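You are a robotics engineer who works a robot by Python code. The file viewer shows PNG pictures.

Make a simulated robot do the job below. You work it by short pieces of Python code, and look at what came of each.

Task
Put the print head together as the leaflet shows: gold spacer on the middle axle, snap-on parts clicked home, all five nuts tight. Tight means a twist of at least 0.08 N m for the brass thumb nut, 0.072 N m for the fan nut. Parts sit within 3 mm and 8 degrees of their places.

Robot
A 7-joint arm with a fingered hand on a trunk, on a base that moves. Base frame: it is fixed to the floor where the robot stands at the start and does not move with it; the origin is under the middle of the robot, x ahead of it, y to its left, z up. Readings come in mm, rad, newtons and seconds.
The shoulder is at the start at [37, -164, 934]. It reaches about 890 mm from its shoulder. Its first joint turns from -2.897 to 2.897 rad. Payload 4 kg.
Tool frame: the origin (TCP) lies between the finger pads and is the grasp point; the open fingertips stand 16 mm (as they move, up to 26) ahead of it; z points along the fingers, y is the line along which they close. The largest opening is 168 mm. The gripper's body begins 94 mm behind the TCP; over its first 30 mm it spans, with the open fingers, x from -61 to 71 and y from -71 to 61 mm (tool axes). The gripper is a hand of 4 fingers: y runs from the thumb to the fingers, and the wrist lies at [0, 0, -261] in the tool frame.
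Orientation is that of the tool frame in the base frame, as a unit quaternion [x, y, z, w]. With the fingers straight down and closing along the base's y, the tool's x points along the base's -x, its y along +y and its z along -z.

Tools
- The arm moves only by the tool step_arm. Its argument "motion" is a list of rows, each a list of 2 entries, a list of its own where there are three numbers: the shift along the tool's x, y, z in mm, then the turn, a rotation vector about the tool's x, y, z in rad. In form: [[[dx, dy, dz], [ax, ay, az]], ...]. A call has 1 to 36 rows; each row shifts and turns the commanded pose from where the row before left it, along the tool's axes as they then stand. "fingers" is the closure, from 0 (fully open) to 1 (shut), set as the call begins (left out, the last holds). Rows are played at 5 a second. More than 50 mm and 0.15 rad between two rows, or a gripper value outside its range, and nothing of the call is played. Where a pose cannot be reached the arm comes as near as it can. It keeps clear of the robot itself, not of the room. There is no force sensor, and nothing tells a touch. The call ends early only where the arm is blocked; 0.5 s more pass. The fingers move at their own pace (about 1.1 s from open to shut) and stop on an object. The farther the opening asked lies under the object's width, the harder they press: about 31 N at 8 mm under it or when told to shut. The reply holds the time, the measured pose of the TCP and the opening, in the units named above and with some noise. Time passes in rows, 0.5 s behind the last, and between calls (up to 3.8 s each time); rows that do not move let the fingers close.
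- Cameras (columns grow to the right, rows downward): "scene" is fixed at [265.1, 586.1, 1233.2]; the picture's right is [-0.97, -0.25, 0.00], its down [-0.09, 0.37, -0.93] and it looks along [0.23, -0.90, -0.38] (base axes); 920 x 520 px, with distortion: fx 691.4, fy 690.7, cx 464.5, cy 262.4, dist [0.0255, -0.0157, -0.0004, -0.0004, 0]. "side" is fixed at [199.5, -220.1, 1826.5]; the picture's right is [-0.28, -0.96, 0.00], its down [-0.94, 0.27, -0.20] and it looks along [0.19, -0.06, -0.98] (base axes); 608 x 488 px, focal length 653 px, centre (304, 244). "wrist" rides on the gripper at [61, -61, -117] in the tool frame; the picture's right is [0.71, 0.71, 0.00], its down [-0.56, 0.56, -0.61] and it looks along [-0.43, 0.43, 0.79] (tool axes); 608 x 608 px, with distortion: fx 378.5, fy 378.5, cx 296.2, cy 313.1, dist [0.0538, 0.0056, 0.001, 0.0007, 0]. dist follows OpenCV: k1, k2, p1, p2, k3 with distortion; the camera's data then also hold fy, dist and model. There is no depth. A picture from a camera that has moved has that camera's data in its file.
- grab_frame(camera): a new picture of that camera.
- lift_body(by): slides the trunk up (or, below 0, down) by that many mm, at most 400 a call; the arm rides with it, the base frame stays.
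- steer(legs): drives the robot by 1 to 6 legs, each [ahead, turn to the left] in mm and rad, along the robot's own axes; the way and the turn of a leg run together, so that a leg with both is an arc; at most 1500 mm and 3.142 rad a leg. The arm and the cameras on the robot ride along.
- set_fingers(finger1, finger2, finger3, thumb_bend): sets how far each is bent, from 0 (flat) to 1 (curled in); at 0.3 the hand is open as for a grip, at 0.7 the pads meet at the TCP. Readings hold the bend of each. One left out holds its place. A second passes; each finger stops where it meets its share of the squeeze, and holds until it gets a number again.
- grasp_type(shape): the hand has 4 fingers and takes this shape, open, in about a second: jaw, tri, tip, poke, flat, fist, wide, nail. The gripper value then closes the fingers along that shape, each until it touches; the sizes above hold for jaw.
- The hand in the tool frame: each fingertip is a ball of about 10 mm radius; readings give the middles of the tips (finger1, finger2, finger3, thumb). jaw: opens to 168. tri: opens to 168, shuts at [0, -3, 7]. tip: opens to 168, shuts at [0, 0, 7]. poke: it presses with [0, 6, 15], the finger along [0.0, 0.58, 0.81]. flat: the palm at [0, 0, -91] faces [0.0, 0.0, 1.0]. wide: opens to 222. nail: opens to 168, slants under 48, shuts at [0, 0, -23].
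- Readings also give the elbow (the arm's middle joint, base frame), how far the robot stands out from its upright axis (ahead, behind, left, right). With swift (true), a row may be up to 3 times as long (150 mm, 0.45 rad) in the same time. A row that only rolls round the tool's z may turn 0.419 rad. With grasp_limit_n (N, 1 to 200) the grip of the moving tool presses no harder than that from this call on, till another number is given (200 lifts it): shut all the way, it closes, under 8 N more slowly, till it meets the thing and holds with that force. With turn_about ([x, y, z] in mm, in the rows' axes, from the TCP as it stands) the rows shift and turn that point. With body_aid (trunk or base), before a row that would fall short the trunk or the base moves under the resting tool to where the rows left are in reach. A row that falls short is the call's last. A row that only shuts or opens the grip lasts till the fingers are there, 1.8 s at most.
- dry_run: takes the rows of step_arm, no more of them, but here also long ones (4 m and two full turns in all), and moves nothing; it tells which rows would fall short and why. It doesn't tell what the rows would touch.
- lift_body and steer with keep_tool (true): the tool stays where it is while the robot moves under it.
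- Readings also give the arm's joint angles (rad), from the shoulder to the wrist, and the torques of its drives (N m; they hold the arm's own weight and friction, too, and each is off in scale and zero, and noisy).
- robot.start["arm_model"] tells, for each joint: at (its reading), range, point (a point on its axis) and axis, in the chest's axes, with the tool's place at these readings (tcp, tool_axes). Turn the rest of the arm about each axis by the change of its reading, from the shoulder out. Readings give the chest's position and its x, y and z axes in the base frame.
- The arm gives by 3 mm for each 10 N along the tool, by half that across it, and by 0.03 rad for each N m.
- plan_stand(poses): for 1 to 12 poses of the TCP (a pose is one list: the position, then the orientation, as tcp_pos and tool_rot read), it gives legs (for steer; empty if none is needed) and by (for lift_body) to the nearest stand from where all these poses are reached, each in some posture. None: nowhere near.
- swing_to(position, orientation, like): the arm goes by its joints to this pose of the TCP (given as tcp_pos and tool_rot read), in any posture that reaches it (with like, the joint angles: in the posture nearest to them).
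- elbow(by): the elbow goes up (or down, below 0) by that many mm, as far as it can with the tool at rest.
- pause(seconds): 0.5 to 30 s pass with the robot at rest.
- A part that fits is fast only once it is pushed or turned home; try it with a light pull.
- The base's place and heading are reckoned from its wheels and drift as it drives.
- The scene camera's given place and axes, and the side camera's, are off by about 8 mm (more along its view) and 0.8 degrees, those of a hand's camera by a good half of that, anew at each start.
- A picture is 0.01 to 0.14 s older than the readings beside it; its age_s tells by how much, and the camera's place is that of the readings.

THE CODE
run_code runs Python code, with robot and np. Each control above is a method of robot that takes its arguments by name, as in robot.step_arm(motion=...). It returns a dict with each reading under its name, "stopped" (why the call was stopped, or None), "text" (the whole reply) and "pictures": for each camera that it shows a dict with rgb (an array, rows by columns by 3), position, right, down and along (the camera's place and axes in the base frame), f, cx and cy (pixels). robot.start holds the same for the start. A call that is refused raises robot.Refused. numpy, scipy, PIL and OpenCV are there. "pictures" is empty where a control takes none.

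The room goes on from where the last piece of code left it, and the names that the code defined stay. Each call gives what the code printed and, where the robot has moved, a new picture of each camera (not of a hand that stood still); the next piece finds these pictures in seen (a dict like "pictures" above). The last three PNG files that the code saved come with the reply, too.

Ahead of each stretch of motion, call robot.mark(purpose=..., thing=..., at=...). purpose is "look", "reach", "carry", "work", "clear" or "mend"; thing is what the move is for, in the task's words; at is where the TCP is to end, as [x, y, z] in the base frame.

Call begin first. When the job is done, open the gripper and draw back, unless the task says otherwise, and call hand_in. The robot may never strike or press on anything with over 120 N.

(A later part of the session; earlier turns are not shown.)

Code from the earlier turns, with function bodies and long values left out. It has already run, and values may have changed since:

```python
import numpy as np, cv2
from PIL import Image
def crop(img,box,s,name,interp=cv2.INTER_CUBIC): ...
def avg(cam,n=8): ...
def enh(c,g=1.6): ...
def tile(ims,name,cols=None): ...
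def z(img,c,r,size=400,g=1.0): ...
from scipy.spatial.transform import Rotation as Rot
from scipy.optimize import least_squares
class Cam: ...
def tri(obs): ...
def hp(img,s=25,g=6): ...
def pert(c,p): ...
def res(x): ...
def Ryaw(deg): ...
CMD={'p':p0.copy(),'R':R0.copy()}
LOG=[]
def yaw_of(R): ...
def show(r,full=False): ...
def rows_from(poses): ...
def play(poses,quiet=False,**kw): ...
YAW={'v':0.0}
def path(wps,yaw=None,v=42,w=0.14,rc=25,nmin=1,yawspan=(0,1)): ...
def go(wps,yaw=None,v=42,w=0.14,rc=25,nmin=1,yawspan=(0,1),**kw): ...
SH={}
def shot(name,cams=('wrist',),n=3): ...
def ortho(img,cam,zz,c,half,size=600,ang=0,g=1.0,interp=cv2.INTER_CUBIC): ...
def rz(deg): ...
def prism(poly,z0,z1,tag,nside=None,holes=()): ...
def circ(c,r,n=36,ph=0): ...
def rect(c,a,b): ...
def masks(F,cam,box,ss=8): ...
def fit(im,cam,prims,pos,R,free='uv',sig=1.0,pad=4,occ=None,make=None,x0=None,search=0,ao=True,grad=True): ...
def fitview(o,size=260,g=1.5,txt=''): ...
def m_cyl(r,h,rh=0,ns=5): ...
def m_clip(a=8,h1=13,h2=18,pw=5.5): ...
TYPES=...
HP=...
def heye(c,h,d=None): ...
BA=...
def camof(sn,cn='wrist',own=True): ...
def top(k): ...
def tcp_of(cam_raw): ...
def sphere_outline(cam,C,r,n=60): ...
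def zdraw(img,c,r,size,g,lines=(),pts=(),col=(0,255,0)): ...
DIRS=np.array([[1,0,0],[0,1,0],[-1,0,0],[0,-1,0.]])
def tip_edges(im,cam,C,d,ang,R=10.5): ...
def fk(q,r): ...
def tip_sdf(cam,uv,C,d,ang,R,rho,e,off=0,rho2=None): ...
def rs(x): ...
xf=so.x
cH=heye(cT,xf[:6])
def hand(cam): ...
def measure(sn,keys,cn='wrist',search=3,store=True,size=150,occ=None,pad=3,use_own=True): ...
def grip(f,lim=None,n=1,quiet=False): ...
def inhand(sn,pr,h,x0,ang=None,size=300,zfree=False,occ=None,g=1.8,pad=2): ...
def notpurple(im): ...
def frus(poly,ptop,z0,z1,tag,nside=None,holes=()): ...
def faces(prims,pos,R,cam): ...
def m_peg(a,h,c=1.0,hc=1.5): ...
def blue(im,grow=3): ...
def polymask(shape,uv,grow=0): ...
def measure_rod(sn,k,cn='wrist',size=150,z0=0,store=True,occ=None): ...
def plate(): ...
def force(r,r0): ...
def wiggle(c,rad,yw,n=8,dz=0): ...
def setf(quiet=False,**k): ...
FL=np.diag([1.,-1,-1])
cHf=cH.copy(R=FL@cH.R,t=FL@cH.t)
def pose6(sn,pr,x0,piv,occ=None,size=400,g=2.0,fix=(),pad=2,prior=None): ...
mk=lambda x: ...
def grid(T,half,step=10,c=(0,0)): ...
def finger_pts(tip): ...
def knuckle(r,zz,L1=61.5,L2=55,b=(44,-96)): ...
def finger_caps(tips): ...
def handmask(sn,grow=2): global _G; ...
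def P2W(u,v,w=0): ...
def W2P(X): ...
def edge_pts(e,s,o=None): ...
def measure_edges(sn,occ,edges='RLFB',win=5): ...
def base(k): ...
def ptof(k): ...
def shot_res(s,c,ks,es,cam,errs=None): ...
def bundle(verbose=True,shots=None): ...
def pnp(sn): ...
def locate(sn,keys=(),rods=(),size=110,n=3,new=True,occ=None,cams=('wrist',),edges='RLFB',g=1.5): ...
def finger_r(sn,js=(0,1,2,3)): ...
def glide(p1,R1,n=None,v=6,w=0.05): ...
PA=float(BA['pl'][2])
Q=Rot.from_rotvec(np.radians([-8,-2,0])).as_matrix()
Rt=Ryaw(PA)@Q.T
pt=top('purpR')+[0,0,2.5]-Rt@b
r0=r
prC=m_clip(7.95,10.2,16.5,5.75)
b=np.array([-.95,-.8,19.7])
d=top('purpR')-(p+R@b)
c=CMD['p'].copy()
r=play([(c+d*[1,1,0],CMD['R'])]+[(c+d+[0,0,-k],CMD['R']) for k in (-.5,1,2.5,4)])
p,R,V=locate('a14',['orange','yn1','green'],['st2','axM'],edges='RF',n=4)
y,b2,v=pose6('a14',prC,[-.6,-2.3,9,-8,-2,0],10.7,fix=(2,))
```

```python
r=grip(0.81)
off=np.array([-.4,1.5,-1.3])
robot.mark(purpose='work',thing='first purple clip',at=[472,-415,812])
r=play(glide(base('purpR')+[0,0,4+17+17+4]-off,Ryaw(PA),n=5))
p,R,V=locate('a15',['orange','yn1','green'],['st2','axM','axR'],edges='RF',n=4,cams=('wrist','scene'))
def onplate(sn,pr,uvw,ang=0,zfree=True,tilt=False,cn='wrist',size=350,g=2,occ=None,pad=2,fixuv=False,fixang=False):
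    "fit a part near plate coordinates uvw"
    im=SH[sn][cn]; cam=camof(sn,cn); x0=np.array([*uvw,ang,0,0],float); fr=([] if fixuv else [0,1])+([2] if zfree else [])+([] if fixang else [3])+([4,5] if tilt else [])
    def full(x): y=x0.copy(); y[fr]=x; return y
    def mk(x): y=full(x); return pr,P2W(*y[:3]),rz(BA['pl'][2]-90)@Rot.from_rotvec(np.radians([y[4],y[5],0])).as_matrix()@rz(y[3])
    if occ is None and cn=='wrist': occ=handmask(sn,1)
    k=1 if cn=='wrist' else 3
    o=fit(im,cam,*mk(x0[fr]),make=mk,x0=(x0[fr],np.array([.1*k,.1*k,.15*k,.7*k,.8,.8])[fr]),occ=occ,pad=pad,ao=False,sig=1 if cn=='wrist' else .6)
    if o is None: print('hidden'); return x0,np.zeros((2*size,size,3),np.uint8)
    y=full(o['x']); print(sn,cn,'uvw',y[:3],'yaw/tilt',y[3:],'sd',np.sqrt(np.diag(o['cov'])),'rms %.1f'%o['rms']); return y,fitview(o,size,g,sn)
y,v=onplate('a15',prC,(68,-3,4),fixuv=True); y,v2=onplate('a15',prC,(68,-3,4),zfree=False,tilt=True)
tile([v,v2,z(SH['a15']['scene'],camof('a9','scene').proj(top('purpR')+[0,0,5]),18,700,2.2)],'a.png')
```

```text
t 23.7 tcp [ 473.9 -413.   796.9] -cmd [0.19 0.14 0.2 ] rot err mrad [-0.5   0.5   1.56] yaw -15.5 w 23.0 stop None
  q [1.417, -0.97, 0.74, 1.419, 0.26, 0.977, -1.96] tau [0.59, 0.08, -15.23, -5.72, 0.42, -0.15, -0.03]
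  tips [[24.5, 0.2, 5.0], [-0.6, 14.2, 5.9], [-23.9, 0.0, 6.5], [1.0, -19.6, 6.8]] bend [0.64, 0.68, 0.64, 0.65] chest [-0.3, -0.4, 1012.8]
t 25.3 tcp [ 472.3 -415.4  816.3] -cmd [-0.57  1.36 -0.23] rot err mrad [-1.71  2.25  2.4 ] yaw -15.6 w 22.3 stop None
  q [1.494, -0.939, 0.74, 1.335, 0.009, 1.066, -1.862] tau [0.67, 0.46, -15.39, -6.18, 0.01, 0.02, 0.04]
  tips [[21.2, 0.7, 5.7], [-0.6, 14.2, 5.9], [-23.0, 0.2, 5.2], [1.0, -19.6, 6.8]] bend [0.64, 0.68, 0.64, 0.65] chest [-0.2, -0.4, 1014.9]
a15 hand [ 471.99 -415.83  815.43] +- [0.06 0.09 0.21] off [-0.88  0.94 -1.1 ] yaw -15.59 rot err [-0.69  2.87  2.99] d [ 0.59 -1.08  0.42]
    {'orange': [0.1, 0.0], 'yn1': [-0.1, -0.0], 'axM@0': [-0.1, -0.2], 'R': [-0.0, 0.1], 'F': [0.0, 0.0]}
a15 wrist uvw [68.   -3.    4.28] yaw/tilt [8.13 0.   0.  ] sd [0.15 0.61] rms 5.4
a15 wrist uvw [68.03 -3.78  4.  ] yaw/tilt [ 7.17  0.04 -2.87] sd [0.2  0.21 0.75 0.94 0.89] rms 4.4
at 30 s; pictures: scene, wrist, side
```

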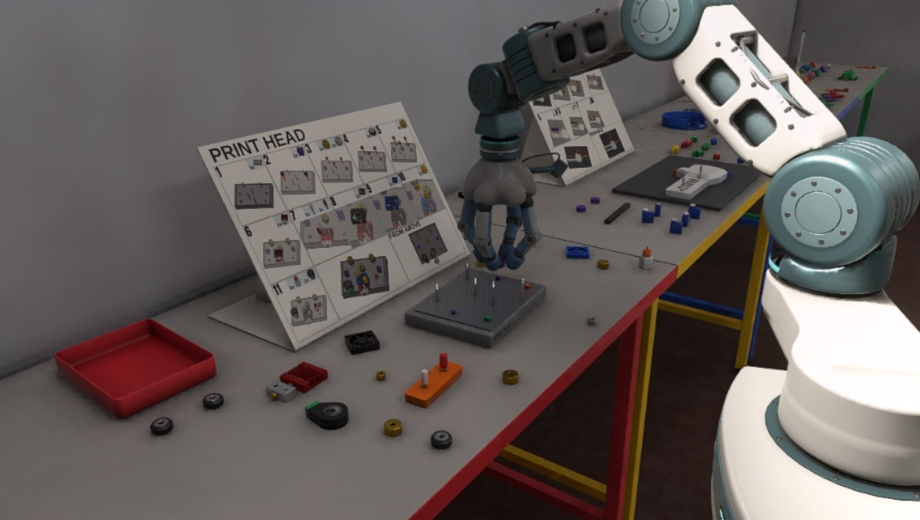

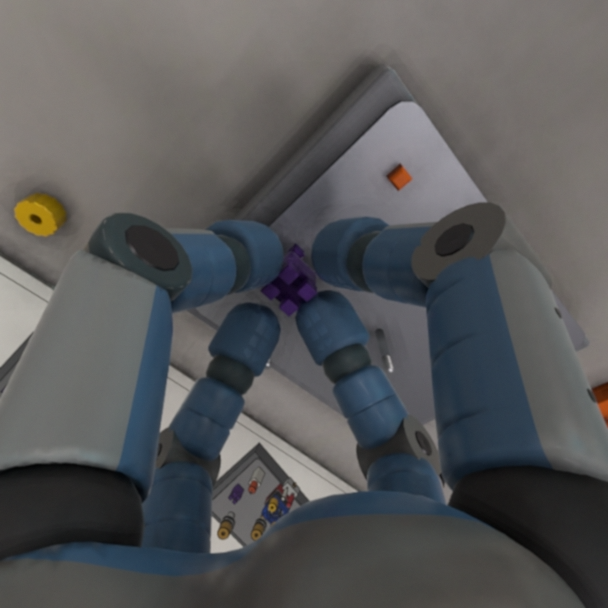

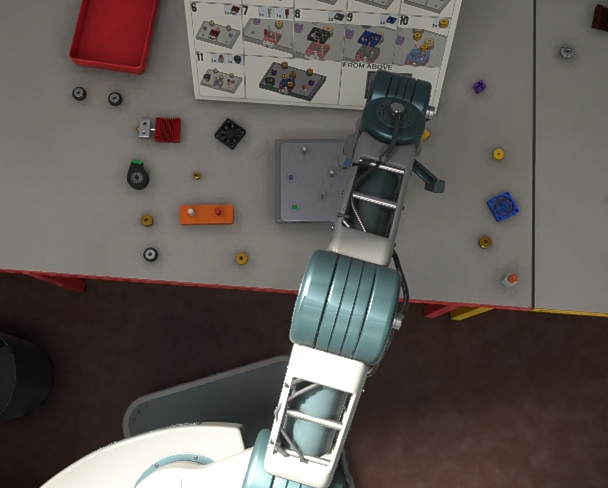

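```python
for l in LOG[-2:]: print(l['r']['text'][:420]); print('--')
r=robot.pause(seconds=0.5); LOG.append({'cmd':(CMD['p'].copy(),CMD['R'].copy()),'r':{a:b for a,b in r.items() if a!='pictures'}}); show(r)
s=shot('a16',('wrist','scene'),3)
tile([z(SH[k]['wrist'],(295,282),45,600,2.3) for k in ('a15','a16')]+[z(s['scene'],camof('a9','scene').proj(top('purpR')+[0,0,15]),22,600,2.2)],'b.png')
```

```text
time_s: 23.7
tcp_pos: [473.9, -413.0, 796.9]
tool_rot: [0.136, 0.988, -0.067, -0.027]
grip_width: 23.0
shape: jaw
bend: [0.64, 0.68, 0.64, 0.65]
fingertips: [[24.5, 0.2, 5.0], [-0.6, 14.2, 5.9], [-23.9, 0.0, 6.5], [1.0, -19.6, 6.8]]
joint angles: [1.417, -0.97, 0.74, 1.419, 0.26, 0.977, -1.96]
joint torques: [0.59, 0.08, -15.23, -5.72, 0.42, -0.15, -0.03]
elbow: [269.4, -251.1, 1183.0]
joints allow a turn about the t
--
time_s: 25.3
tcp_pos: [472.3, -415.4, 816.3]
tool_rot: [0.136, 0.991, -0.001, -0.001]
grip_width: 22.3
shape: jaw
bend: [0.64, 0.68, 0.64, 0.65]
fingertips: [[21.2, 0.7, 5.7], [-0.6, 14.2, 5.9], [-23.0, 0.2, 5.2], [1.0, -19.6, 6.8]]
joint angles: [1.494, -0.939, 0.74, 1.335, 0.009, 1.066, -1.862]
joint torques: [0.67, 0.46, -15.39, -6.18, 0.01, 0.02, 0.04]
elbow: [246.4, -273.2, 1185.1]
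joints allow a turn about the 
--
t 32.1 tcp [ 472.2 -415.3  816. ] -cmd [-0.67  1.46 -0.53] rot err mrad [-1.71  2.25  2.4 ] yaw -15.6 w 22.3 stop None
  q [1.494, -0.937, 0.74, 1.335, 0.007, 1.066, -1.862] tau [0.56, -0.06, -15.67, -5.93, 0.07, -0.08, -0.01]
  tips [[21.2, 0.7, 5.7], [-0.6, 14.2, 5.9], [-23.0, 0.2, 5.2], [1.0, -19.6, 6.8]] bend [0.64, 0.68, 0.64, 0.65] chest [-0.2, -0.3, 1014.9]
at 35 s; pictures: scene, wrist, side, b.png
```

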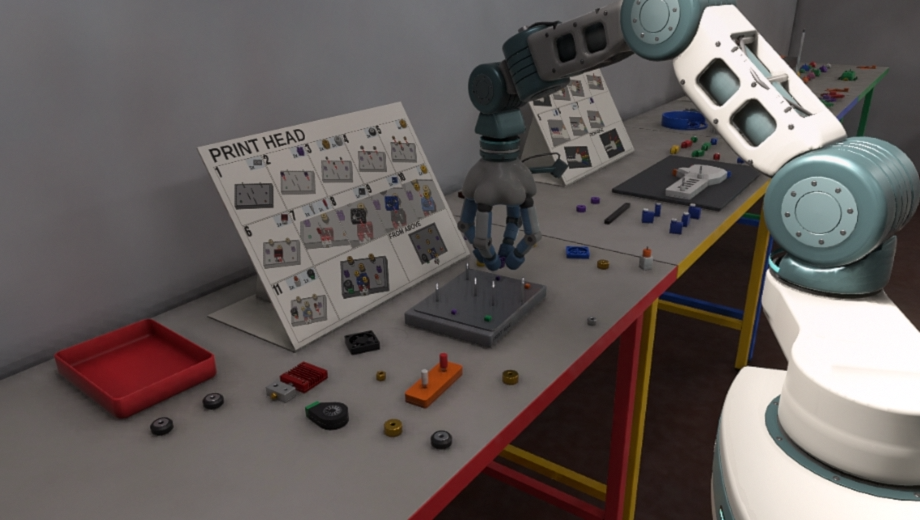

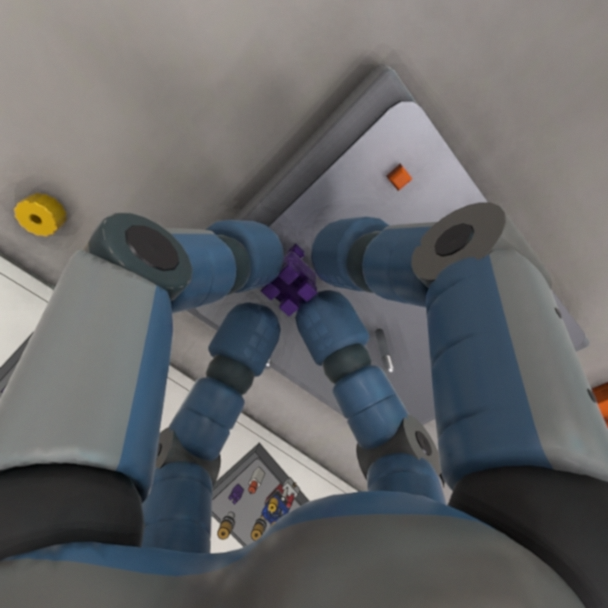

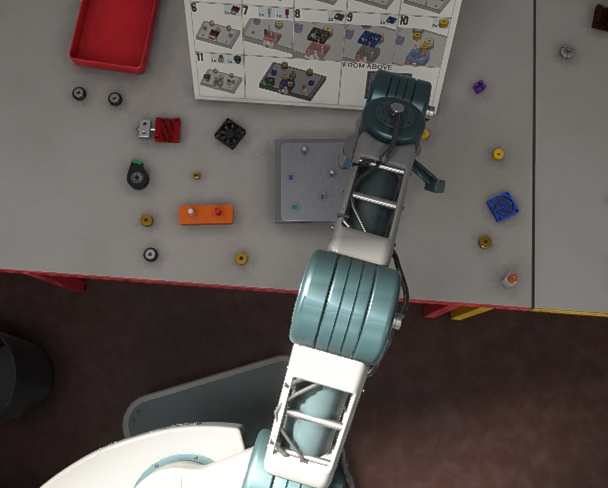

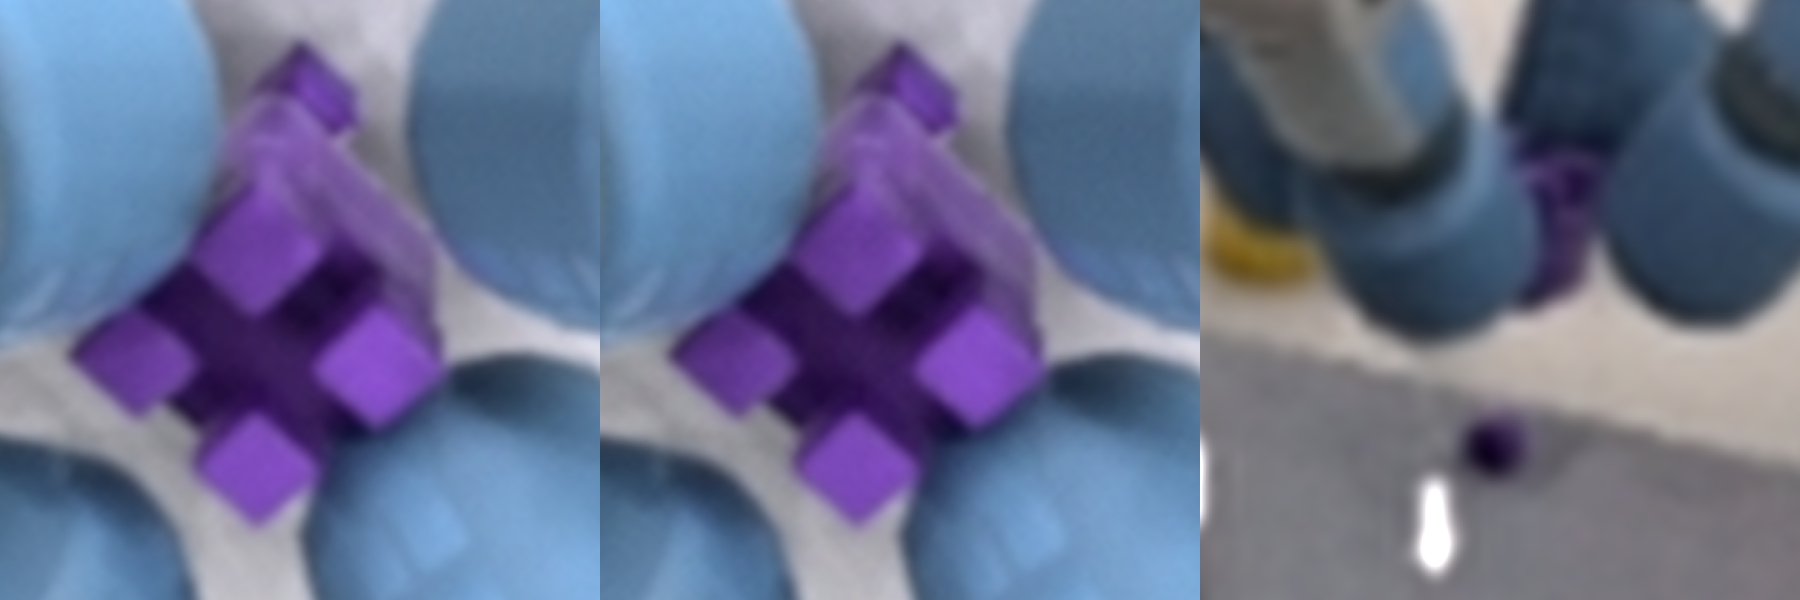

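```python
print(finger_r('a16'))
p,R,V=locate('a16',['orange','yn1','green'],['st2','axM','axR'],edges='RF',new=False)
V=[]
for h2 in (16,17):
    y,b,v=pose6('a16',m_clip(7.95,h2-6.3,h2,5.75),[-.6,-2.3,9,-8,-2,0],h2-5.8,fix=(2,),occ=blue(SH['a16']['wrist'],2)|polymask((608,608),cH.proj((np.array([top('purpR')+[i,j,k] for i in(-4,4) for j in(-4,4) for k in (-7,-3)])-p)@R))); V.append(v)
tile(V,'c.png')
```

```text
{0: ([22.55, 5.76], 29, 0.05), 1: ([14.64, 5.81], 27, 0.06), 2: ([22.81, 5.37], 39, 0.09)}
a16 hand [ 471.99 -415.81  815.42] +- [0.06 0.09 0.21] off [-0.88  0.96 -1.11] yaw -15.59 rot err [-0.7   2.84  2.98] d [ 0.58 -1.06  0.41]
    {'orange': [0.1, 0.1], 'yn1': [-0.1, -0.0], 'axM@0': [-0.1, -0.2], 'R': [-0.0, 0.1], 'F': [0.0, 0.0]}
a16 pivot [-0.43 -2.15  9.  ] rot [-14.48  -6.56  -0.18] base [-1.58  0.4  18.81] sd [0.05 0.08 0.72 0.54 0.42] rms 4.3
a16 pivot [-0.42 -2.17  9.  ] rot [-13.85  -6.85   0.14] base [-1.75  0.5  19.8 ] sd [0.05 0.09 0.83 0.49 0.4 ] rms 4.4
at 35 s; pictures: c.png
```

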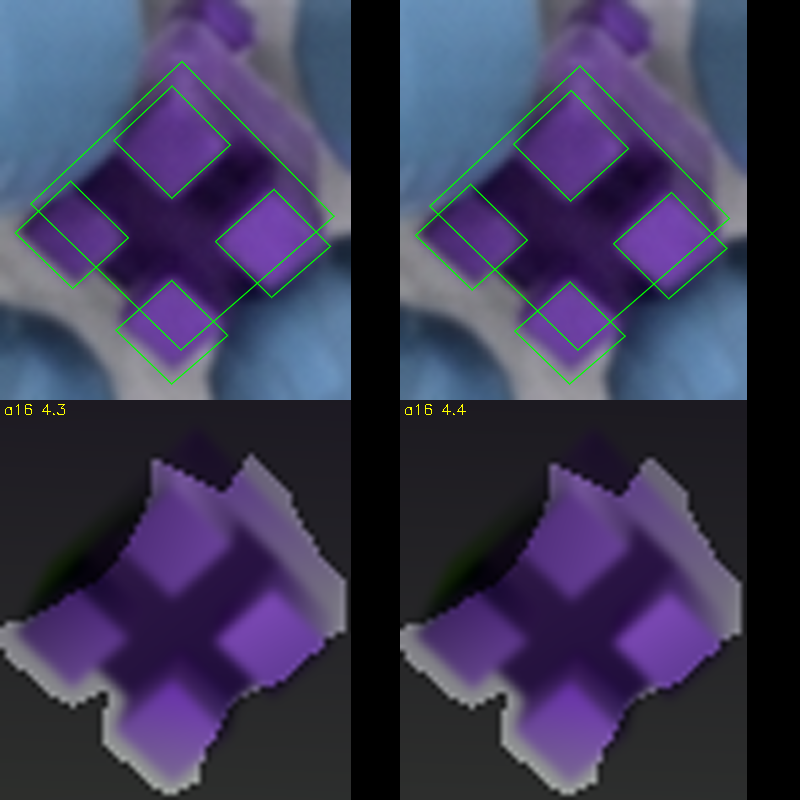

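```python
def pose6(sn,pr,x0,piv,occ=None,size=400,g=2.0,fix=(),pad=3,grad=False):
    im=SH[sn]['wrist']; x0=np.array(x0,float); fr=[i for i in range(6) if i not in fix]
    def full(x): y=x0.copy(); y[fr]=x; return y
    def mk(x):
        y=full(x); Rr=Rot.from_rotvec(FL@np.radians(y[3:])).as_matrix(); return pr,FL@y[:3]-Rr@[0,0,piv],Rr
    o=fit(im,cHf,*mk(x0[fr]),make=mk,x0=(x0[fr],np.array([.1,.1,.15,.8,.8,.7])[fr]),occ=blue(im,1) if occ is None else occ,pad=pad,ao=False,grad=grad)
    y=full(o['x']); b=FL@mk(o['x'])[1]; print(sn,'pivot',y[:3],'rot',y[3:],'base',b,'rms %.1f'%o['rms'])
    return y,b,fitview(o,size,g,sn)
uvs=(np.array([(193,253),(252,315),(318,252),(72,357),(137,417),(196,365),(314,372),(377,430),(442,370),(378,307),(256,410),(195,470),(257,527),(318,470),(277,97),(437,258)])-300)/(600/90)+[295,282]
a,i_=7.95,2.2
def corners(h): return np.array([(i_,-a,0),(i_,-i_,0),(a,-i_,0),(-a,-a,0),(-a,-i_,0),(-i_,-i_,0),(i_,i_,0),(i_,a,0),(a,a,0),(a,i_,0),(-i_,i_,0),(-a,i_,0),(-a,a,0),(-i_,a,0),(a,-a,h),(a,a,h)],float)
def rr(x): return np.r_[(cH.proj(corners(x[6])@Rot.from_rotvec(np.radians(x[3:6])).as_matrix().T+x[:3])-uvs).ravel()/.4,(x[2]-3)/1.0,(x[6]-16.5)/.7]
so=least_squares(rr,[0,-3,3,-8,-2,0,16.5]); print(so.x,so.fun*.4); print('base',so.x[:3]+Rot.from_rotvec(np.radians(so.x[3:6])).apply([0,0,so.x[6]]))
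oc=blue(SH['a16']['wrist'],1)|polymask((608,608),cH.proj((np.array([top('purpR')+[i,j,k] for i in(-4,4) for j in(-4,4) for k in (-7,-3)])-p)@R))
V=[pose6('a16',m_clip(7.95,10.2,16.5,5.75),x0,10.7,fix=(2,),occ=oc)[2] for x0 in ([-.6,-2.3,9,-8,-2,0],[-.6,-2.3,9,-4,0,0])]
tile(V,'a.png')
```

```text
[-2.   -1.47  7.89 -8.67 -4.93  0.48 16.29] [-0.97 -0.26  0.59  0.29  1.18  0.49 -0.6   0.27  0.03  0.68  1.17 -0.31 -0.92 -0.89 -0.4  -0.17  0.36  0.02 -0.02 -0.2  -0.05  0.16 -0.9  -0.22 -0.26  0.25
  0.6   0.41 -0.76 -0.79  0.93  0.5   1.96 -0.12]
base [-3.4   0.98 23.94]
a16 pivot [-0.48 -1.97  9.  ] rot [-14.61  -7.57  -0.33] base [-1.87  0.72 19.26] rms 6.0
a16 pivot [-0.45 -1.88  9.  ] rot [-16.34  -7.17  -0.63] base [-1.75  1.13 19.19] rms 6.0
at 35 s; pictures: a.png
```

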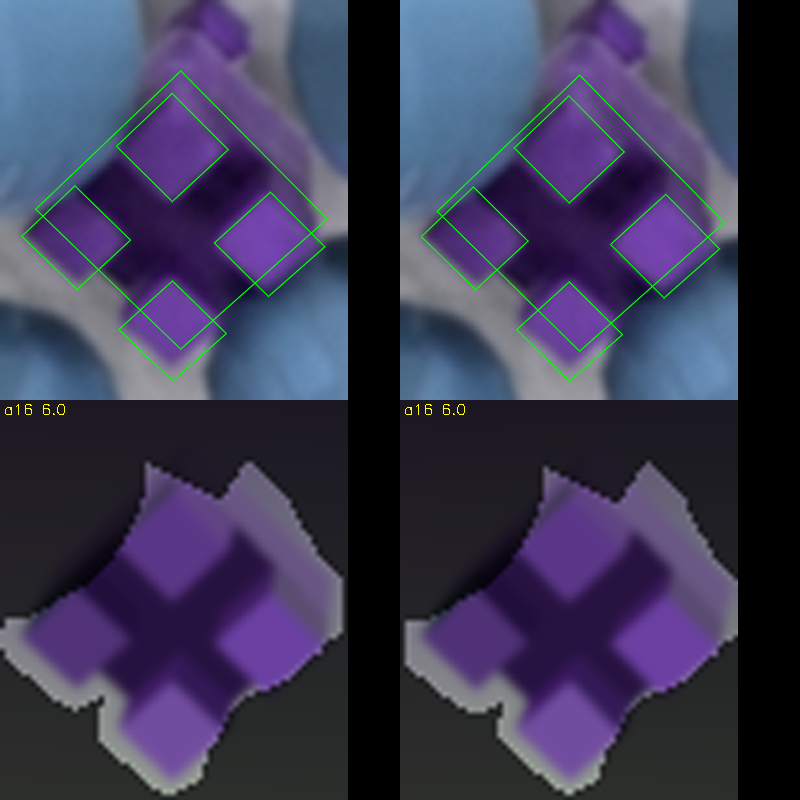

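```python
uv4=(np.array([(238,280),(301,335),(362,280),(130,370),(192,422),(250,374),(350,374),(407,425),(468,372),(408,325),(298,410),(241,460),(298,505),(355,460),(300,113),(440,245)])-300)/6+[296,285]
def corners(a,i_,h,ab,ab2): return np.array([(i_,-a,0),(i_,-i_,0),(a,-i_,0),(-a,-a,0),(-a,-i_,0),(-i_,-i_,0),(i_,i_,0),(i_,a,0),(a,a,0),(a,i_,0),(-i_,i_,0),(-a,i_,0),(-a,a,0),(-i_,a,0),(ab,-ab,h),(ab2,ab2,h)],float)
def rr(x):
    C=corners(*x[9:14]); return np.r_[(cH.proj(C@Rot.from_rotvec(np.radians(x[3:6])).as_matrix().T+x[:3])-uvs).ravel()/.3,(cH.proj(C@rz(x[8]).T+[x[6],x[7],2.7])-uv4).ravel()/.3,(x[2]-3)/1.0,(x[11]-16.5)/.3,(x[12:14]-7.6)/.3]
so=least_squares(rr,[0,-3,3,-8,-2,0,0,0,0,7.6,2.2,16.5,7.6,7.6]); print(so.x,np.abs(so.fun*.3).max(),np.sqrt(np.diag(np.linalg.inv(so.jac.T@so.jac)))); Qc=Rot.from_rotvec(np.radians(so.x[3:6])); print('base',so.x[:3]+Qc.apply([0,0,so.x[11]]),'at finger height',so.x[:3]+Qc.apply([0,0,3]))
```

```text
[ 0.02 -3.39  3.94 -9.11 -2.69 -0.4   0.82 -0.1   0.51  7.65  2.28 15.62  7.26  7.03] 0.8854014957256027 [0.27 0.25 0.52 0.42 0.45 0.3  0.03 0.03 0.24 0.03 0.02 0.17 0.08 0.07]
base [-0.71 -0.92 19.35] at finger height [-0.12 -2.91  6.9 ]
at 35 s; pictures: none, as the robot has not moved
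```

```python
prC=m_clip(7.65,10.2,16.3,5.4); TYPES['clip']=(prC,16.3); HP['clip']=(16.5,.5)
c14,R14=SH['a14']['log']['cmd']
robot.mark(purpose='mend',thing='first purple clip',at=[473,-412,796])
r=play(glide(c14+[0,0,6],R14,n=5)); r0=r
p,R,V=locate('a17',['orange','yn1'],['st2','axM'],edges='RF',n=3); b=np.array([-1.1,-.75,19.7]); print('clip base in plate frame',W2P(p+R@b))
d=top('purpR')-(p+R@b); c=CMD['p'].copy()
if np.linalg.norm(d[:2])<1.5:
    r=play([(c+d*[1,1,0],CMD['R'])]+[(c+d+[0,0,-k],CMD['R']) for k in (0,1.5,3)]); print('F',force(r,r0))
    p,R,V=locate('a18',['yn1'],[],edges='RF',n=3); print('clip base in plate frame',W2P(p+R@b))
    r=grip(0.72,30)
```

```text
t 37.5 tcp [ 473.2 -413.2  803.2] -cmd [-0.51 -0.06  0.5 ] rot err mrad [ 5.1  -2.43 -0.44] yaw -15.7 w 22.3 stop None
  q [1.449, -1.007, 0.749, 1.382, 0.262, 1.005, -1.96] tau [0.19, -0.23, -15.75, -5.38, 0.43, -0.11, -0.03]
  tips [[21.2, 0.7, 5.7], [-0.6, 14.2, 5.9], [-23.0, 0.2, 5.2], [1.0, -19.6, 6.8]] bend [0.64, 0.68, 0.64, 0.65] chest [-0.3, -0.3, 1014.9]
a17 hand [ 473.27 -412.15  802.66] +- [0.06 0.08 0.22] off [-0.43  0.98 -0.04] yaw -15.63 rot err [ 4.66 -0.18 -0.29] d [-0.8   0.2  -0.32]
    {'orange': [0.2, -0.1], 'yn1': [-0.0, -0.1], 'R': [-0.0, 0.1], 'F': [0.1, 0.0]}
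clip base in plate frame [68.17 -2.67  9.98]
t 41.6 tcp [ 473.1 -411.9  796.5] -cmd [-0.35  0.97  0.12] rot err mrad [ 5.1  -2.43 -0.44] yaw -15.7 w 22.3 stop None
  q [1.449, -1.007, 0.761, 1.389, 0.255, 0.99, -1.951] tau [1.09, -0.38, -15.8, -5.32, 0.28, -0.17, 0.02]
  tips [[21.2, 0.7, 5.7], [-0.6, 14.2, 5.9], [-23.0, 0.2, 5.2], [1.0, -19.6, 6.8]] bend [0.64, 0.68, 0.64, 0.65] chest [-0.2, -0.3, 1014.9]
F [ 0.71  0.32 -0.36]
a18 hand [ 473.22 -411.69  795.68] +- [0.06 0.08 0.23] off [-0.22  1.18 -0.7 ] yaw -15.61 rot err [ 5.82 -0.15  0.04] d [-0.04 -0.2  -0.53]
    {'yn1': [0.1, 0.0], 'R': [-0.0, 0.1], 'F': [0.0, 0.0]}
clip base in plate frame [67.71 -2.85  3.  ]
t 45.0 tcp [ 473.  -412.   796.8] -cmd [-0.45  0.87  0.42] rot err mrad [ 5.1  -2.43 -0.44] yaw -15.7 w 48.0 stop None
  q [1.449, -1.007, 0.761, 1.389, 0.255, 0.99, -1.951] tau [0.44, -0.15, -15.15, -5.4, 0.24, -0.08, -0.02]
  tips [[32.5, -0.1, 7.6], [-0.9, 33.7, 6.1], [-32.6, 1.3, 7.1], [-0.7, -32.8, 6.4]] bend [0.59, 0.59, 0.59, 0.58] chest [-0.2, -0.3, 1014.9]
at 45 s; pictures: scene, wrist, side
```

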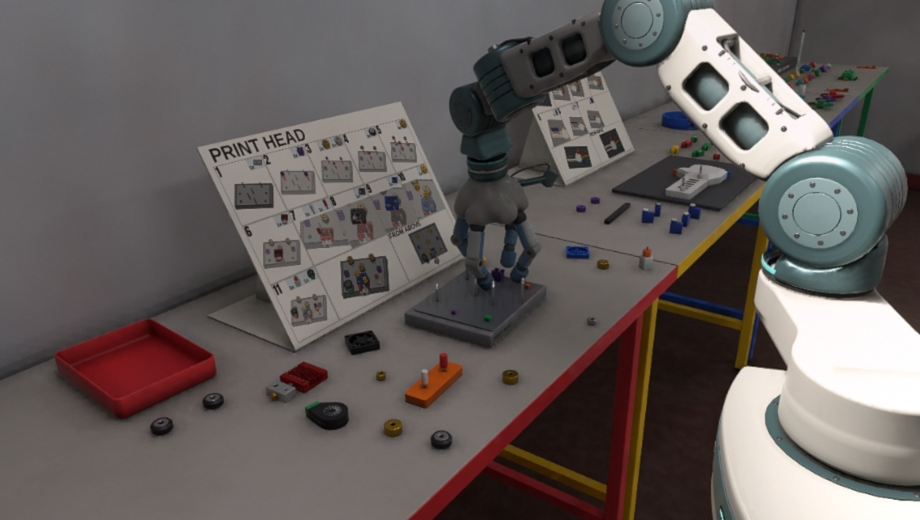

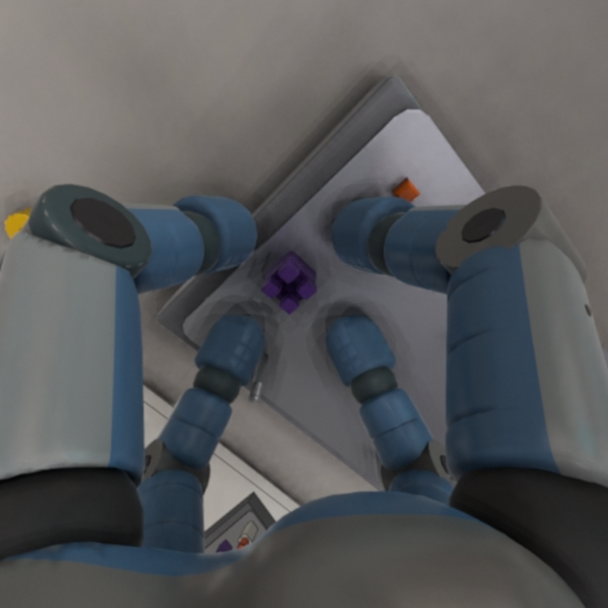

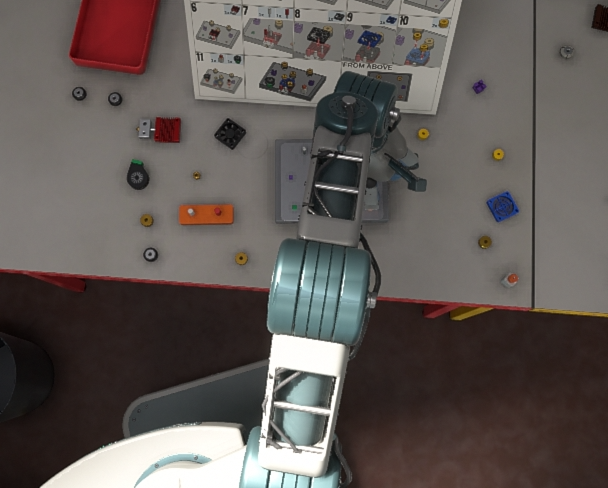

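```python
p,R,V=locate('a19',['orange','yn1'],['st2','axM'],edges='RF',n=4,cams=('wrist','scene'))
oc=blue(SH['a19']['wrist'],2)
y,v=onplate('a19',prC,(68,-3,3.5),fixuv=True,occ=oc); y,v2=onplate('a19',prC,(68,-3,y[2]),zfree=False,tilt=True,occ=oc)
y,v3=onplate('a19',prC,(68,-3,3.5),fixuv=True,fixang=True,cn='scene',occ=blue(SH['a19']['scene'],1))
tile([v,v2,v3,z(SH['a19']['scene'],camof('a9','scene').proj(top('purpR')+[0,0,5]),18,700,2.2)],'a.png')
```

```text
a19 hand [ 473.25 -411.81  796.51] +- [0.08 0.16 0.69] off [-0.2   1.06  0.14] yaw -15.60 rot err [ 6.07 -0.9   0.3 ] d [ 0.   -0.27 -0.05]
    {'R': [0.0, 0.2], 'F': [0.0, 0.0]}
a19 wrist uvw [68.   -3.    2.15] yaw/tilt [1.27 0.   0.  ] sd [0.11 0.33] rms 4.7
a19 wrist uvw [68.84 -2.85  2.15] yaw/tilt [ 0.69  0.35 -2.55] sd [0.11 0.09 0.31 0.4  0.46] rms 4.3
a19 scene uvw [68.   -3.    0.38] yaw/tilt [0. 0. 0.] sd [0.47] rms 9.6
at 45 s; pictures: none, as the robot has not moved
```

```python
def tile(ims,name,cols=None):
    cols=cols or len(ims); rows=[]
    for k in range(0,len(ims),cols):
        row=ims[k:k+cols]; h=max(i.shape[0] for i in row); rows.append(np.hstack([np.pad(i,((0,h-i.shape[0]),(0,0),(0,0))) for i in row]))
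    w=max(r.shape[1] for r in rows); T=np.vstack([np.pad(r,((0,0),(0,w-r.shape[1]),(0,0))) for r in rows])
    s=min(1,1900/max(T.shape[:2]))
    if s<1: T=cv2.resize(T,None,fx=s,fy=s,interpolation=cv2.INTER_AREA)
    Image.fromarray(T).save(name)
src=open('lib4.py').read().replace("out+=[(B,K,15.),(K,K,15.5),","out+=[(B+d*1,K,13.),(K,K,14.5),"); open('lib4.py','w').write(src)
exec(src[src.index('def finger_caps'):src.index('_G=None')])
robot.mark(purpose='work',thing='first purple clip',at=[472,-415,793])
off=np.array([-.7,1.2,-.8])
r=play(glide(base('purpR')+[0,0,23]-off,Ryaw(PA),n=4),fingers=0.82); r0=r
p,R,V=locate('a20',['orange','yn1'],['st2','axM'],edges='RF',n=3); print('peg base in hand',(base('purpR')-p)@R)
y,v=onplate('a20',prC,(68,-3,2),fixuv=True,occ=blue(SH['a20']['wrist'],2)); y,v2=onplate('a20',prC,(68,-3,y[2]),zfree=False,occ=blue(SH['a20']['wrist'],2)); tile([v,v2],'a.png')
```

```text
t 46.3 tcp [ 472.7 -414.4  796.3] -cmd [-0.47  2.06 -0.73] rot err mrad [0.27 1.98 0.42] yaw -15.7 w 30.3 stop None
  q [1.489, -0.932, 0.773, 1.354, 0.0, 1.016, -1.855] tau [1.07, 0.36, -15.81, -5.76, -0.01, -0.11, 0.02]
  tips [[24.0, -0.7, 7.3], [0.2, 24.2, 5.8], [-23.2, 0.4, 5.5], [0.4, -24.1, 5.5]] bend [0.63, 0.63, 0.64, 0.63] chest [-0.2, -0.3, 1014.9]
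a20 hand [ 472.96 -414.06  794.53] +- [0.07 0.18 0.44] off [-0.21  2.41 -2.5 ] yaw -15.63 rot err [1.39 1.25 2.29] d [0.34 0.4  0.61]
    {'orange': [0.0, 0.1], 'R': [-0.0, 0.1], 'F': [-0.0, 0.1]}
peg base in hand [ 0.12 -1.32 21.3 ]
a20 wrist uvw [68.   -3.    1.05] yaw/tilt [1.12 0.   0.  ] sd [0.08 0.35] rms 4.0
a20 wrist uvw [68.01 -3.03  1.05] yaw/tilt [1.04 0.   0.  ] sd [0.04 0.05 0.35] rms 3.9
at 46 s; pictures: scene, wrist, side, a.png
```

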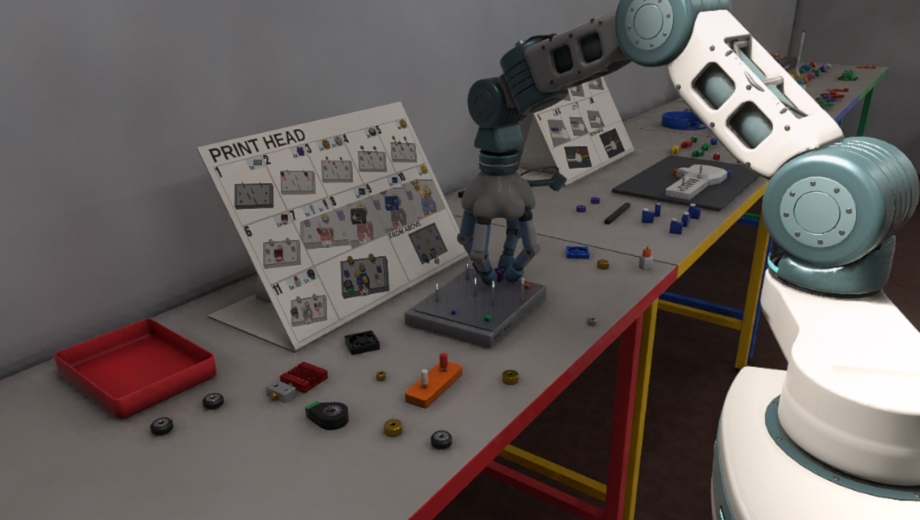

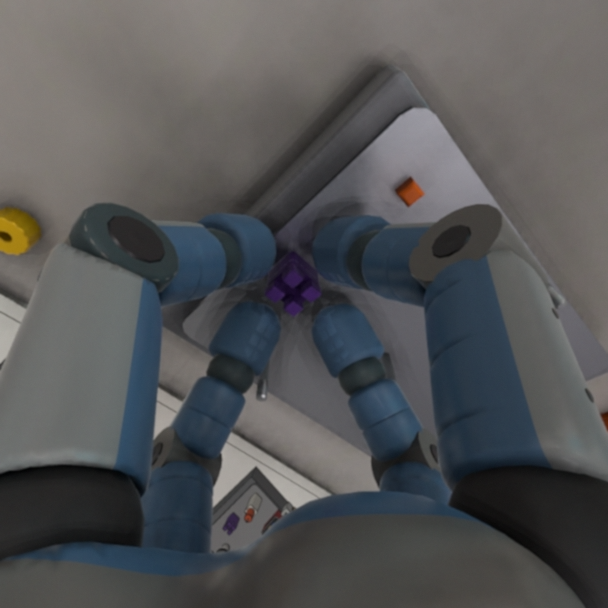

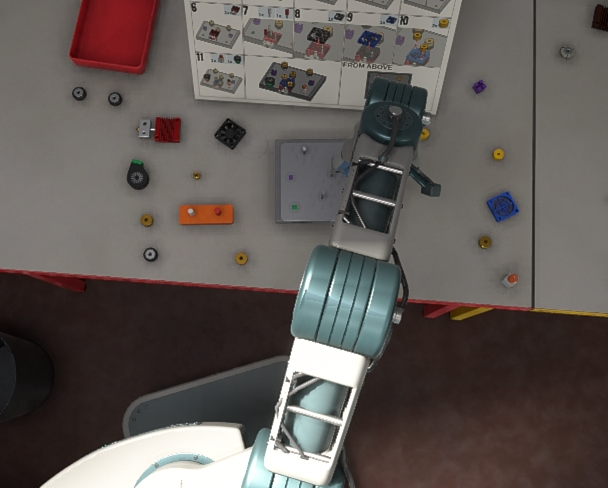

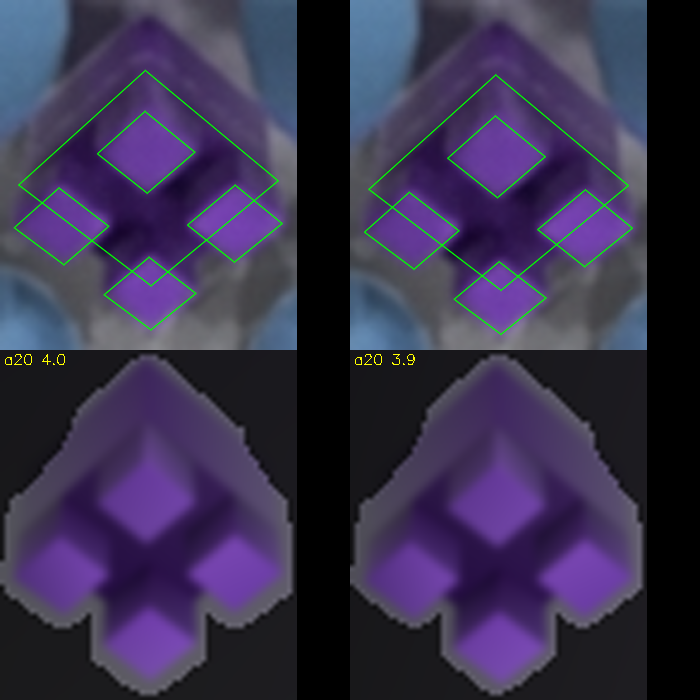

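```python
d=(base('purpR')-p)*[1,1,0]; c=CMD['p']+d+[0,0,.7]
r=play([(c,CMD['R'])],fingers=1.0,grasp_limit_n=25,quiet=True); r0=grip(1.0)
r=play([(c+[0,0,-k],CMD['R']) for k in (2,4,6,8,9)]); print('F',force(r,r0))
p,R,V=locate('a21',['orange','yn1'],['st2','axM'],edges='RF',n=2); print('peg base in hand',(base('purpR')-p)@R)
r=play([(c+[0,0,k],CMD['R']) for k in (-5,-1.5,1,2)]); print('F',force(r,r0))
p,R,V=locate('a22',['orange','yn1'],['st2','axM'],edges='RF',n=2); print('peg base in hand',(base('purpR')-p)@R)
tile([z(SH[k]['wrist'],(295,282),45,500,2.3) for k in ('a20','a21','a22')],'a.png')
```

```text
t 47.7 tcp [ 471.8 -415.9  797.5] -cmd [-0.87  1.77 -0.23] rot err mrad [ 1.98 -0.27  0.42] yaw -15.7 w 11.3 stop None
  q [1.491, -0.927, 0.771, 1.353, -0.002, 1.019, -1.859] tau [0.55, -0.02, -15.73, -5.72, 0.07, -0.1, -0.01]
  tips [[14.1, 0.5, 5.8], [-0.3, 15.0, 6.5], [-14.5, 0.1, 6.2], [-0.2, -12.8, 6.3]] bend [0.68, 0.68, 0.68, 0.67] chest [-0.2, -0.3, 1014.9]
t 48.8 tcp [ 472.9 -416.3  795. ] -cmd [0.23 1.37 6.27] rot err mrad [-0.27 -1.98  2.4 ] yaw -15.6 w 12.0 stop None
  q [1.491, -0.929, 0.777, 1.356, 0.0, 1.005, -1.859] tau [1.03, 0.52, -9.65, -2.64, 0.14, -0.31, -0.04]
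  tips [[14.1, 0.5, 5.8], [-0.9, 15.0, 4.3], [-14.5, 0.1, 6.2], [-0.2, -12.8, 6.3]] bend [0.68, 0.68, 0.68, 0.67] chest [0.6, 0.5, 1016.0]
F [-0.27  1.4  13.29]
a21 hand [ 471.89 -416.22  793.24] +- [0.06 0.08 0.17] off [-0.78  1.45  4.51] yaw -15.65 rot err [ 0.23 -2.32  2.06] d [ 0.64 -0.11  0.31]
    {'orange': [-0.0, 0.1], 'yn1': [-0.1, 0.2], 'st2@0': [0.1, 0.1], 'axM@0': [0.2, -0.4], 'R': [-0.0, 0.1], 'F': [0.1, 0.1]}
peg base in hand [-0.25  1.06 20.02]
t 49.9 tcp [ 472.1 -418.6  800.5] -cmd [-0.57 -0.93  0.77] rot err mrad [-0.   0.   2.4] yaw -15.6 w 12.0 stop None
  q [1.485, -0.922, 0.764, 1.354, -0.002, 1.023, -1.859] tau [0.65, 0.03, -15.72, -5.84, -0.04, -0.04, 0.01]
  tips [[14.1, 0.5, 5.8], [-0.9, 15.0, 4.3], [-14.5, 0.1, 6.2], [-0.2, -12.8, 6.3]] bend [0.68, 0.68, 0.68, 0.67] chest [1.0, 0.1, 1015.9]
F [ 0.03  0.1  -0.08]
a22 hand [ 471.8  -416.35  798.97] +- [0.06 0.08 0.18] off [-0.87  1.32 -0.76] yaw -15.69 rot err [0.29 0.13 1.32] d [-1.19 -0.09  0.01]
    {'orange': [-0.0, 0.1], 'yn1': [-0.1, -0.1], 'st2@0': [0.5, 0.5], 'axM@0': [0.4, -0.1], 'R': [-0.0, 0.1], 'F': [0.1, 0.1]}
peg base in hand [-0.35  1.22 25.74]
at 50 s; pictures: scene, wrist, side, a.png
```

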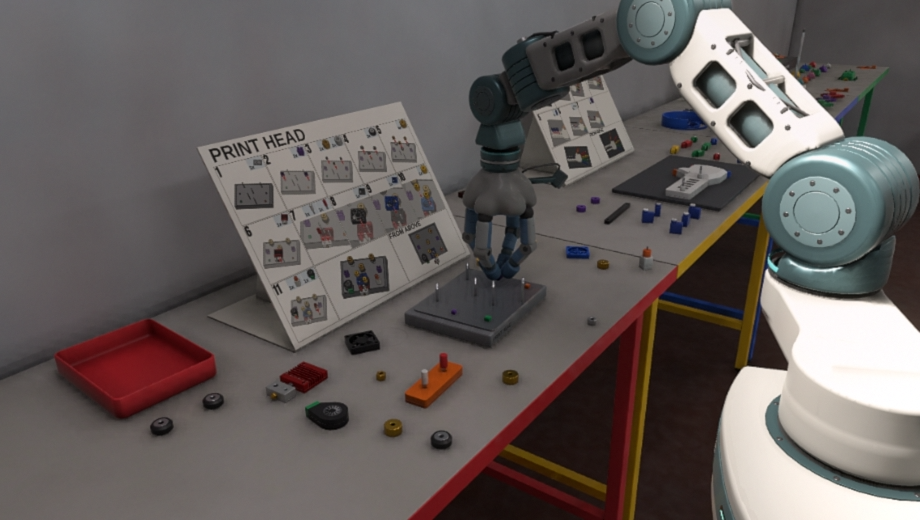

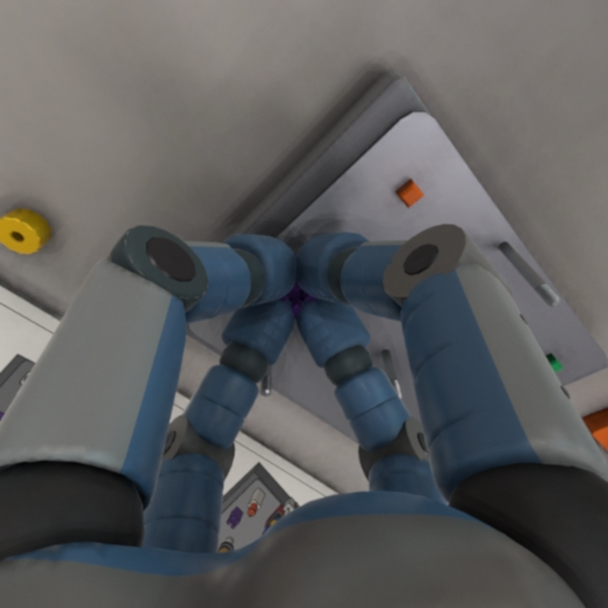

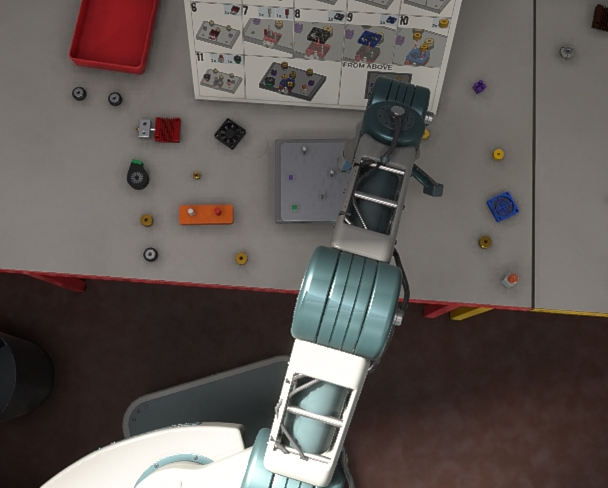

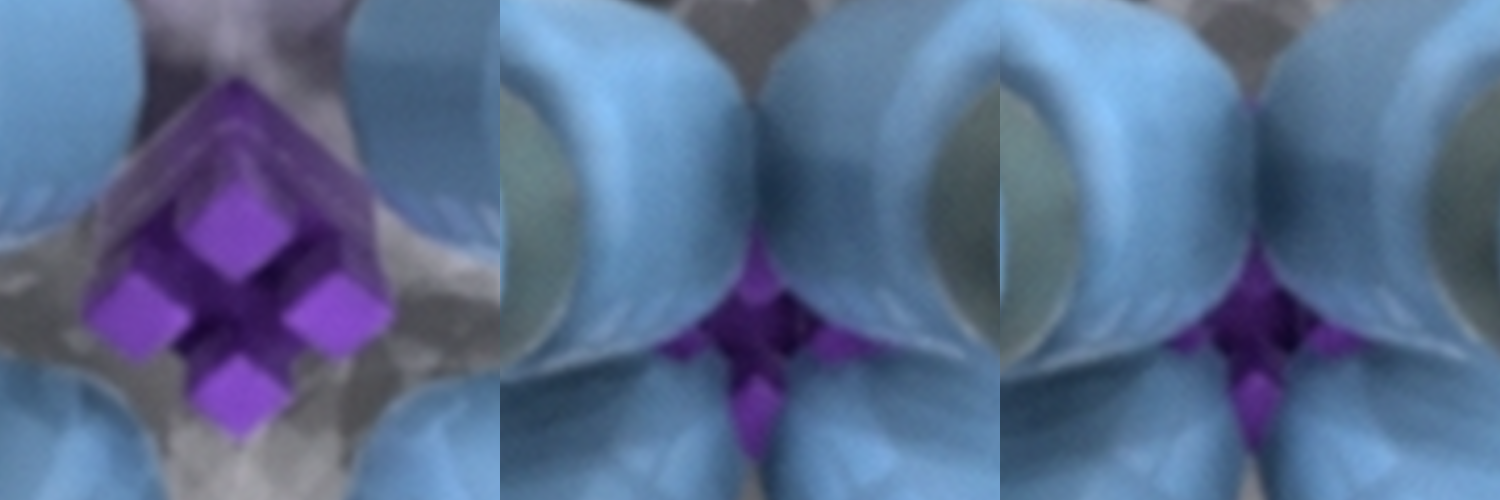

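```python
def clip_in(sn,uv):
    p,R=hand(camof(sn)); b=(P2W(*uv)-p)@R
    y,b2,v=pose6(sn,prC,[b[0],b[1],8.5,0,0,-1],10.7,fix=(0,1,3,4,5),occ=notpurple(SH[sn]['wrist'])); print('   clip base height over plate %.2f'%W2P(p+R@b2)[2])
clip_in('a21',(68,-3)); clip_in('a22',(68,-3))
r=play([(c+[0,0,-k],CMD['R']) for k in (0,2.5,5,8,11,13.5,15.5)]); print('F',force(r,r0))
p,R,V=locate('a23',['orange','yn1'],['st2','axM'],edges='RF',n=2); print('peg base in hand',(base('purpR')-p)@R); clip_in('a23',(68,-3))
tile([z(SH[k]['wrist'],(295,282),45,500,2.3) for k in ('a21','a23')],'a.png')
```

```text
a21 pivot [-0.24  1.04  9.16] rot [ 0.  0. -1.] base [-0.24  1.04 19.86] rms 3.2
   clip base height over plate 0.16
a22 pivot [-0.34  1.2  10.73] rot [ 0.  0. -1.] base [-0.34  1.2  21.43] rms 3.5
   clip base height over plate 4.31
t 51.6 tcp [ 471.8 -417.1  792.7] -cmd [-0.87  0.57 10.47] rot err mrad [-4.78 -5.39  2.4 ] yaw -15.6 w 12.9 stop None
  q [1.484, -0.92, 0.778, 1.36, 0.0, 0.998, -1.861] tau [-0.15, 0.32, -5.11, -1.17, -0.03, -1.0, -0.01]
  tips [[14.1, 0.5, 5.8], [-0.9, 15.0, 4.3], [-14.6, -0.1, 4.8], [0.5, -12.8, 4.4]] bend [0.68, 0.68, 0.68, 0.67] chest [-2.3, 2.1, 1015.6]
F [-3.75  2.54 24.44]
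a23 hand [ 471.96 -416.19  792.23] +- [0.06 0.08 0.17] off [-0.71  1.49 10.  ] yaw -15.71 rot err [-4.23 -4.06  0.98] d [ 0.16  0.03 -0.75]
    {'orange': [0.0, 0.1], 'yn1': [0.2, -0.1], 'st2@0': [0.5, 0.7], 'R': [-0.1, 0.1], 'F': [0.0, 0.1]}
peg base in hand [-0.14  1.08 19.  ]
a23 pivot [-0.13  1.06  8.53] rot [ 0.  0. -1.] base [-0.13  1.06 19.23] rms 3.5
   clip base height over plate -0.24
at 52 s; pictures: scene, wrist, side, a.png
```

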